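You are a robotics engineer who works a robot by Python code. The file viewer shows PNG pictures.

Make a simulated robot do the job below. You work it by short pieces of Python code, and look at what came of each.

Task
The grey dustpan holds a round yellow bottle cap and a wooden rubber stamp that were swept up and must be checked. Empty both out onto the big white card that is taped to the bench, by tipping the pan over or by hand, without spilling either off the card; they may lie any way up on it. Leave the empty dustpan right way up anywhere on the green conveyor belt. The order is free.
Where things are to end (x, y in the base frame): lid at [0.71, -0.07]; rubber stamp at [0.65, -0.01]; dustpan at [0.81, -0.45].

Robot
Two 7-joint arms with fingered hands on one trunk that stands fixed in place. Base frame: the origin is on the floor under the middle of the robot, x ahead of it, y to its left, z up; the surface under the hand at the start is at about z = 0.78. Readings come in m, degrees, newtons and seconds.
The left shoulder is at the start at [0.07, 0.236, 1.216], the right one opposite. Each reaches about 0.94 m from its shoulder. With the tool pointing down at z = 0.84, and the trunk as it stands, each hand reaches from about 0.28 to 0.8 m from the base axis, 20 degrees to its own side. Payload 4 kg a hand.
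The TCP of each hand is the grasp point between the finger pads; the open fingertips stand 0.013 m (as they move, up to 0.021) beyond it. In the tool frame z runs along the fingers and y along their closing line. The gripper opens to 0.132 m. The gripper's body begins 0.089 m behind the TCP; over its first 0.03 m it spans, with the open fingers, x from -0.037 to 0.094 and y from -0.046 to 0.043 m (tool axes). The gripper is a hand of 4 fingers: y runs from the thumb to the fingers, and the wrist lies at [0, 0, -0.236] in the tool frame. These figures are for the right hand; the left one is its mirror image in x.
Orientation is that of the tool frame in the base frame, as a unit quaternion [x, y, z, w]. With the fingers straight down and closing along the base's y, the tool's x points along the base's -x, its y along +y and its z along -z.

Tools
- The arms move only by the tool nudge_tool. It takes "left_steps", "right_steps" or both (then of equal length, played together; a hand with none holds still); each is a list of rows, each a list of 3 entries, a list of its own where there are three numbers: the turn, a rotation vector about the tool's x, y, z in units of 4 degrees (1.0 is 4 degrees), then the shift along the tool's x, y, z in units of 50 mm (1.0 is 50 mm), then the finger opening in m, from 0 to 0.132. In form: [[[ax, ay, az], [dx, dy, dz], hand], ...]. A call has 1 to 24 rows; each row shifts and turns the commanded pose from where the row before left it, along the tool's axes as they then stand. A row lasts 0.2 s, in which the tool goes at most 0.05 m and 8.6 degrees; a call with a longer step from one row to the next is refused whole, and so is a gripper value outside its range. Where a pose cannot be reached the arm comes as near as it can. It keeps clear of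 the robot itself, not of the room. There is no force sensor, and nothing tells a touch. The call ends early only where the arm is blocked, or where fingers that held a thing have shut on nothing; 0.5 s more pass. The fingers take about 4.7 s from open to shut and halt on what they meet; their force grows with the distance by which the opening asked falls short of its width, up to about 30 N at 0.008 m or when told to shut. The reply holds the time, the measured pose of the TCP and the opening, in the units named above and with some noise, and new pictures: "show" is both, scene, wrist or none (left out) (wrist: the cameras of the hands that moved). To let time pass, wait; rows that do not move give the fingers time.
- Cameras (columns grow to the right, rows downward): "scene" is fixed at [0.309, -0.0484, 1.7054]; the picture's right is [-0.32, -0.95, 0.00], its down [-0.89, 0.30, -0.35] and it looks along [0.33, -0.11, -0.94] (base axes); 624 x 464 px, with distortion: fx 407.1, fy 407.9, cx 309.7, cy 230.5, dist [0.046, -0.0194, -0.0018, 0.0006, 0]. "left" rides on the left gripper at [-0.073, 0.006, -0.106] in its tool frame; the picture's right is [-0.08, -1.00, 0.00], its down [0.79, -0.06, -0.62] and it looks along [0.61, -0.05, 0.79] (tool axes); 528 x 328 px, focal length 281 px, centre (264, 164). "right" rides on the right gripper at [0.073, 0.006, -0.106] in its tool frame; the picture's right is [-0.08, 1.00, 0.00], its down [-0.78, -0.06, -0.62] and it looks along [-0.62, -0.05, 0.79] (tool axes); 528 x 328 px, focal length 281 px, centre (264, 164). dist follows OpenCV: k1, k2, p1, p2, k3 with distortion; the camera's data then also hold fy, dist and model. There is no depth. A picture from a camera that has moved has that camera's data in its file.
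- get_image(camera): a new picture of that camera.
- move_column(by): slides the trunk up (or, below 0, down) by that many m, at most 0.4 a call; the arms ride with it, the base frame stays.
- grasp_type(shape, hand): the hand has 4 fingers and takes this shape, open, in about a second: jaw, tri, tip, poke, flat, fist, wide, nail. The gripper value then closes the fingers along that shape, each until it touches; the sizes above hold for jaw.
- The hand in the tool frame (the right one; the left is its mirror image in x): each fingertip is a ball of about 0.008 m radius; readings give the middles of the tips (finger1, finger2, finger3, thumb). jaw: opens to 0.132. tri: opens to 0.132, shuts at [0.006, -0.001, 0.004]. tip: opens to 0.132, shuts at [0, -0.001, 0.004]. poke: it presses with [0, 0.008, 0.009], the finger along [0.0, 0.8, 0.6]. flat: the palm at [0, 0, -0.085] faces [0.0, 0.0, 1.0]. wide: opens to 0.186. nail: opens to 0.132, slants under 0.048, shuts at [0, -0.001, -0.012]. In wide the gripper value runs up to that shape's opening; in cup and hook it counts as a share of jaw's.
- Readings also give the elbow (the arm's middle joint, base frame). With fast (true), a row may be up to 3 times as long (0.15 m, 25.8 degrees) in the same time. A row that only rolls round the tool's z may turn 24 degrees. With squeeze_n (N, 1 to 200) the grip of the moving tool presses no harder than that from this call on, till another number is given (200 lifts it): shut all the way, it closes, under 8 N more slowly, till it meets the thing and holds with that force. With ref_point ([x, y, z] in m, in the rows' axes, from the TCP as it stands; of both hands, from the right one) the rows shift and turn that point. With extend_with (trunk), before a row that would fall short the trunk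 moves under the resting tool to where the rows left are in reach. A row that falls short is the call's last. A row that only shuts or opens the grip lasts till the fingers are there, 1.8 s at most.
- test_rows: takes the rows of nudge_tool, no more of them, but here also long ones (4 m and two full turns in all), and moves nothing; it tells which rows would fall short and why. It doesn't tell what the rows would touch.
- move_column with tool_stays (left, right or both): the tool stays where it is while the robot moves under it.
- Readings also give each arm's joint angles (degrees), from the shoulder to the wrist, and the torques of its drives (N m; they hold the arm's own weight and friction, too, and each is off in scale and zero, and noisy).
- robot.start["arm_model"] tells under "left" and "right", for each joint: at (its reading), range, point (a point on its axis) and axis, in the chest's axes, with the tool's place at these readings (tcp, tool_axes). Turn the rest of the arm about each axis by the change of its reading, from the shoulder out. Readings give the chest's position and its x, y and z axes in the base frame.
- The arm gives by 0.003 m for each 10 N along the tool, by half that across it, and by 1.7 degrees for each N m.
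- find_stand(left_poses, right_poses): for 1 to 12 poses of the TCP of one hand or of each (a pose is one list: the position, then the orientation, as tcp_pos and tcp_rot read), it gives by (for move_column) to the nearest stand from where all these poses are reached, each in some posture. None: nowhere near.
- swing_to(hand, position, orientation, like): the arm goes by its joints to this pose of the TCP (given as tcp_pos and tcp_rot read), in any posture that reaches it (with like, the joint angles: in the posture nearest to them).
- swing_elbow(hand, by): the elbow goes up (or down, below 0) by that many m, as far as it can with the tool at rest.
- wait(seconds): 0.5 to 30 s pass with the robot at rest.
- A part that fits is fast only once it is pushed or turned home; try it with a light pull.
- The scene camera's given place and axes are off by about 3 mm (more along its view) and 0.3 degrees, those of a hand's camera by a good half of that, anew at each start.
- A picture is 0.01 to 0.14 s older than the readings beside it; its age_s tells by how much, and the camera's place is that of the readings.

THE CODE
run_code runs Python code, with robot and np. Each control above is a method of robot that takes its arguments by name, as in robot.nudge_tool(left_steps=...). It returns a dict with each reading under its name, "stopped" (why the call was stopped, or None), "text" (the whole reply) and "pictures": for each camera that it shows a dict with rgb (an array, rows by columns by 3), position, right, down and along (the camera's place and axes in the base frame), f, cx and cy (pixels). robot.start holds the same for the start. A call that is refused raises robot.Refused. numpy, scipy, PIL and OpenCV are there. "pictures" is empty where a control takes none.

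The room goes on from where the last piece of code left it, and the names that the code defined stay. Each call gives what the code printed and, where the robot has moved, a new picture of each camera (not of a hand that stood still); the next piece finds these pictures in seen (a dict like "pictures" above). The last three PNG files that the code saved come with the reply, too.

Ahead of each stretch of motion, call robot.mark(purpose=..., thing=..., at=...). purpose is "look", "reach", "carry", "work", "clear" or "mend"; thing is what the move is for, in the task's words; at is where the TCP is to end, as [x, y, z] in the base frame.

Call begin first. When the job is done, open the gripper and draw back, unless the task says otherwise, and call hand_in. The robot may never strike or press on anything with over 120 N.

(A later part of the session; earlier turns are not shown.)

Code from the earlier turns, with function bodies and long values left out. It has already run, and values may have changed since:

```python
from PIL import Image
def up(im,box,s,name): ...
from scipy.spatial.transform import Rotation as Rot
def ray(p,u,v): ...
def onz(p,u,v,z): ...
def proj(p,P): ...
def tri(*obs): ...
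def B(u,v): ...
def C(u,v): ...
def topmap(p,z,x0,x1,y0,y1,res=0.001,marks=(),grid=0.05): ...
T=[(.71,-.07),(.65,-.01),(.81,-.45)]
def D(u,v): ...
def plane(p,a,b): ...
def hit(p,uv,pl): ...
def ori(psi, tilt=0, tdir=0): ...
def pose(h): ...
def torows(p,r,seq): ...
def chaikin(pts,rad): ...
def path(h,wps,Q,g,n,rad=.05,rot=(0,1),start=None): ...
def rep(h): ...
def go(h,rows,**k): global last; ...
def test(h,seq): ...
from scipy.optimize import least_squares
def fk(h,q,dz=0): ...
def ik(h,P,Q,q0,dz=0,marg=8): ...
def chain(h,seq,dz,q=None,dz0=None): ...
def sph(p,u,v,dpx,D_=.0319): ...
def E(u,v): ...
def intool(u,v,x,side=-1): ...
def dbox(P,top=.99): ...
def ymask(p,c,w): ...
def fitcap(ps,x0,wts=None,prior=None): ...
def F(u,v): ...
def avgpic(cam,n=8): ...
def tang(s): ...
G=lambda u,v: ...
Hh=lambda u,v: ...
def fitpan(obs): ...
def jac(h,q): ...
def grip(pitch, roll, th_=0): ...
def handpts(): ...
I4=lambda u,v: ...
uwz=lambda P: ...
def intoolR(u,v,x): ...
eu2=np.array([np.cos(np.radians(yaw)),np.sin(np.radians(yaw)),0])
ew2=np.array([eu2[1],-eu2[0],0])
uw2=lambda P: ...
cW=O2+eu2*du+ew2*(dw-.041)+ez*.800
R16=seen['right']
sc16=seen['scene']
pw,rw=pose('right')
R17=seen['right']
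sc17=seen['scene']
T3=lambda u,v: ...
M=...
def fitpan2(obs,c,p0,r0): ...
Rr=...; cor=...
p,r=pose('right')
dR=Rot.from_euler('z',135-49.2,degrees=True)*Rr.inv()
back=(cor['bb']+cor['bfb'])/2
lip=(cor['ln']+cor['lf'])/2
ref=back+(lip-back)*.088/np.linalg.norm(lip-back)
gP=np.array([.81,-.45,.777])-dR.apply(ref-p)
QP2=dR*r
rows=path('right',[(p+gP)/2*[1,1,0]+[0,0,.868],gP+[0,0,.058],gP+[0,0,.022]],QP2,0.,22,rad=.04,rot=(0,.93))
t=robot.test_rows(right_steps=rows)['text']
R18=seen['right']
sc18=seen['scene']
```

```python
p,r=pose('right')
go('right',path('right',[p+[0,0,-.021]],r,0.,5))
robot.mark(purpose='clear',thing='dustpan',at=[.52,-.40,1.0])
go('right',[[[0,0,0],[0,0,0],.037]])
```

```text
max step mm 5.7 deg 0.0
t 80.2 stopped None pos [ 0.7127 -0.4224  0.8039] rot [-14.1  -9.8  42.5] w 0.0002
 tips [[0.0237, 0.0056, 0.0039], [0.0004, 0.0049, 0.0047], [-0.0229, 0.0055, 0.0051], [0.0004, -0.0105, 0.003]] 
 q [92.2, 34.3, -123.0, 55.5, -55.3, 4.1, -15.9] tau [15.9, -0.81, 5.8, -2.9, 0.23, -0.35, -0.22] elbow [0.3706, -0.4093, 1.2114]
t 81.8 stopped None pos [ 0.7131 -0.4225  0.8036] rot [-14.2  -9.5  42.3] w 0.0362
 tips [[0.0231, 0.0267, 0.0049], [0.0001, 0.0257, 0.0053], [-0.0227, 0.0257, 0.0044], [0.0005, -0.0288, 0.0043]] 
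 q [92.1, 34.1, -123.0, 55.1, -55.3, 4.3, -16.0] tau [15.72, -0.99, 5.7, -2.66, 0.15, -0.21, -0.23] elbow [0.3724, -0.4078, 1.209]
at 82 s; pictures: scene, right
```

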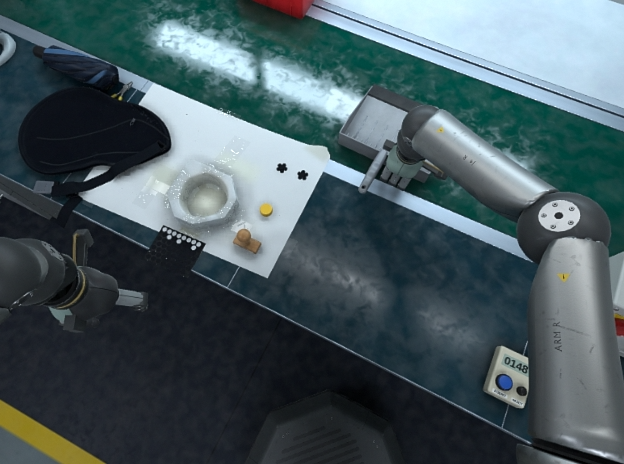

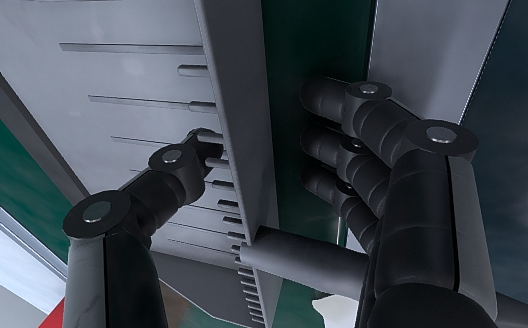

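```python
p,r=pose('right')
rows=path('right',[p+[.001,-.001,.115],[.52,-.40,.97]],ori(15),lambda x:.037 if x<.1 else .07,13,rad=.05,rot=(.3,1))
t=robot.test_rows(right_steps=rows)['text'];print(t)
robot.mark(purpose='clear',thing='dustpan',at=[.52,-.40,.97])
if t.startswith('every'): go('right',rows)
scf=robot.get_image(camera='scene')['pictures']['scene']
Image.fromarray(topmap(scf,.777,.25,1.2,-.8,.35,marks=T)).save('a.png')
```

```text
max step mm 32.3 deg 4.9
every row is in reach
right fingertips at the last pose, as now bent (base frame): [[0.489, -0.382, 0.964], [0.511, -0.376, 0.964], [0.533, -0.37, 0.964], [0.525, -0.428, 0.965]]
t 85.0 stopped None pos [ 0.5197 -0.4022  0.9689] rot [ 0.1  0.2 15.4] w 0.0691
 tips [[0.0227, 0.043, 0.0054], [0.0001, 0.0415, 0.0058], [-0.0231, 0.042, 0.0041], [0.0004, -0.0435, 0.0033]] 
 q [124.1, 57.3, -126.4, 98.2, -80.7, 16.5, 21.1] tau [10.59, -7.93, 8.03, -2.02, -0.23, -0.01, -0.21] elbow [0.2546, -0.5125, 1.3168]
at 85 s; pictures: scene, right, a.png
```

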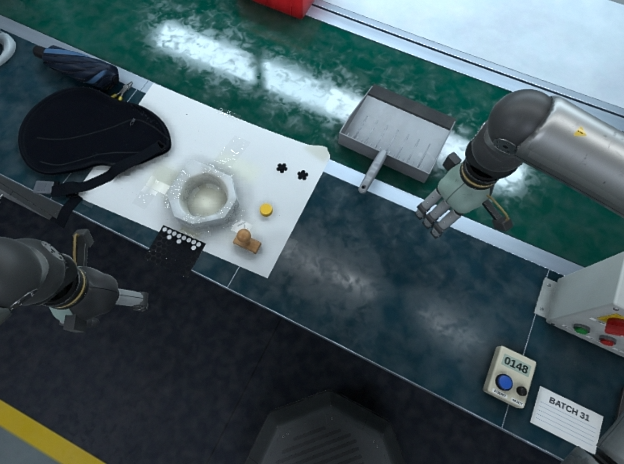

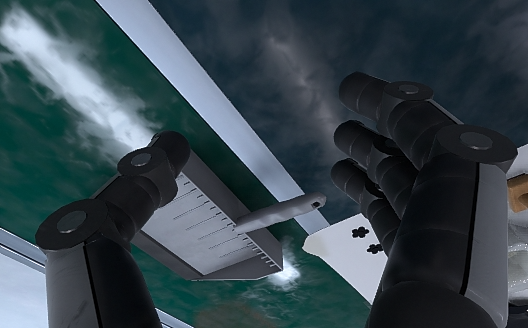

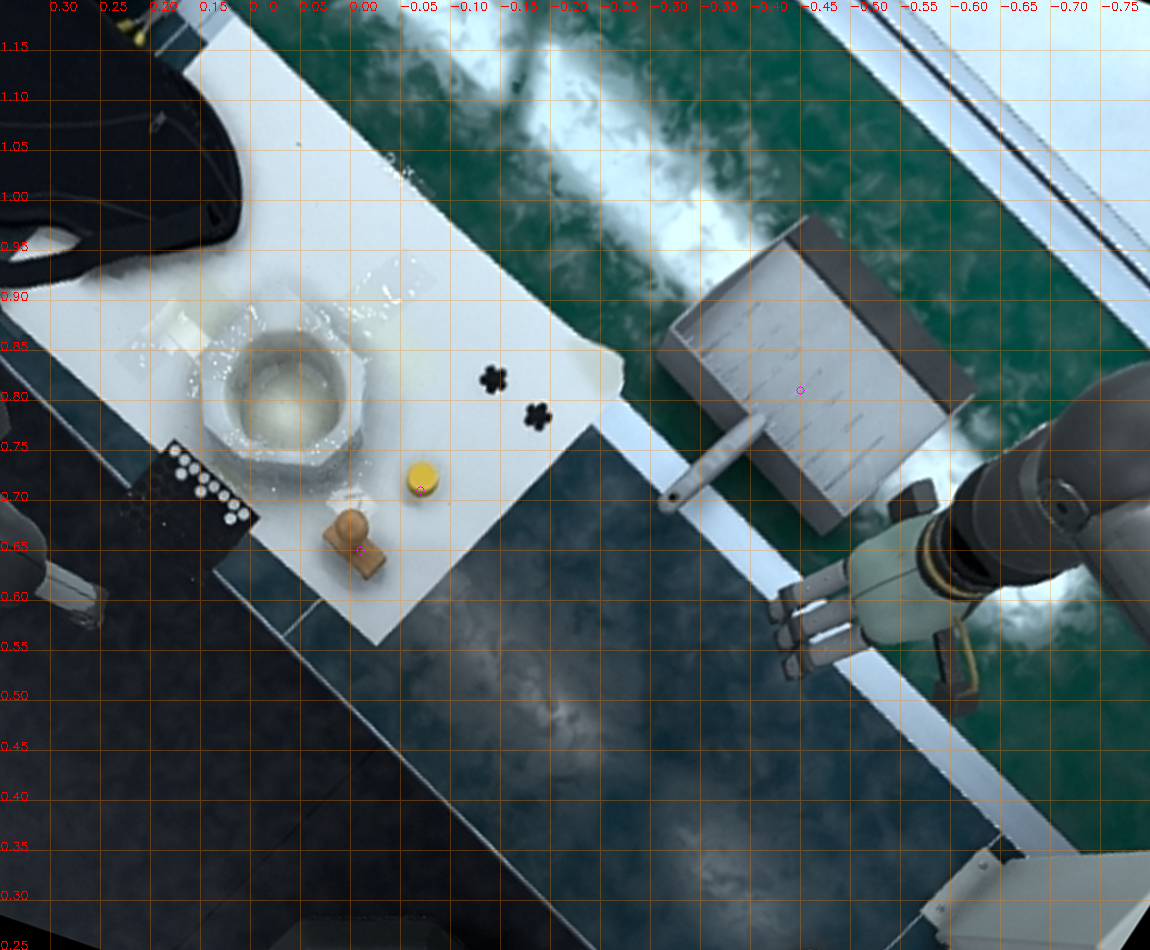

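Request:
hand_in()

```text
Handed in.
```

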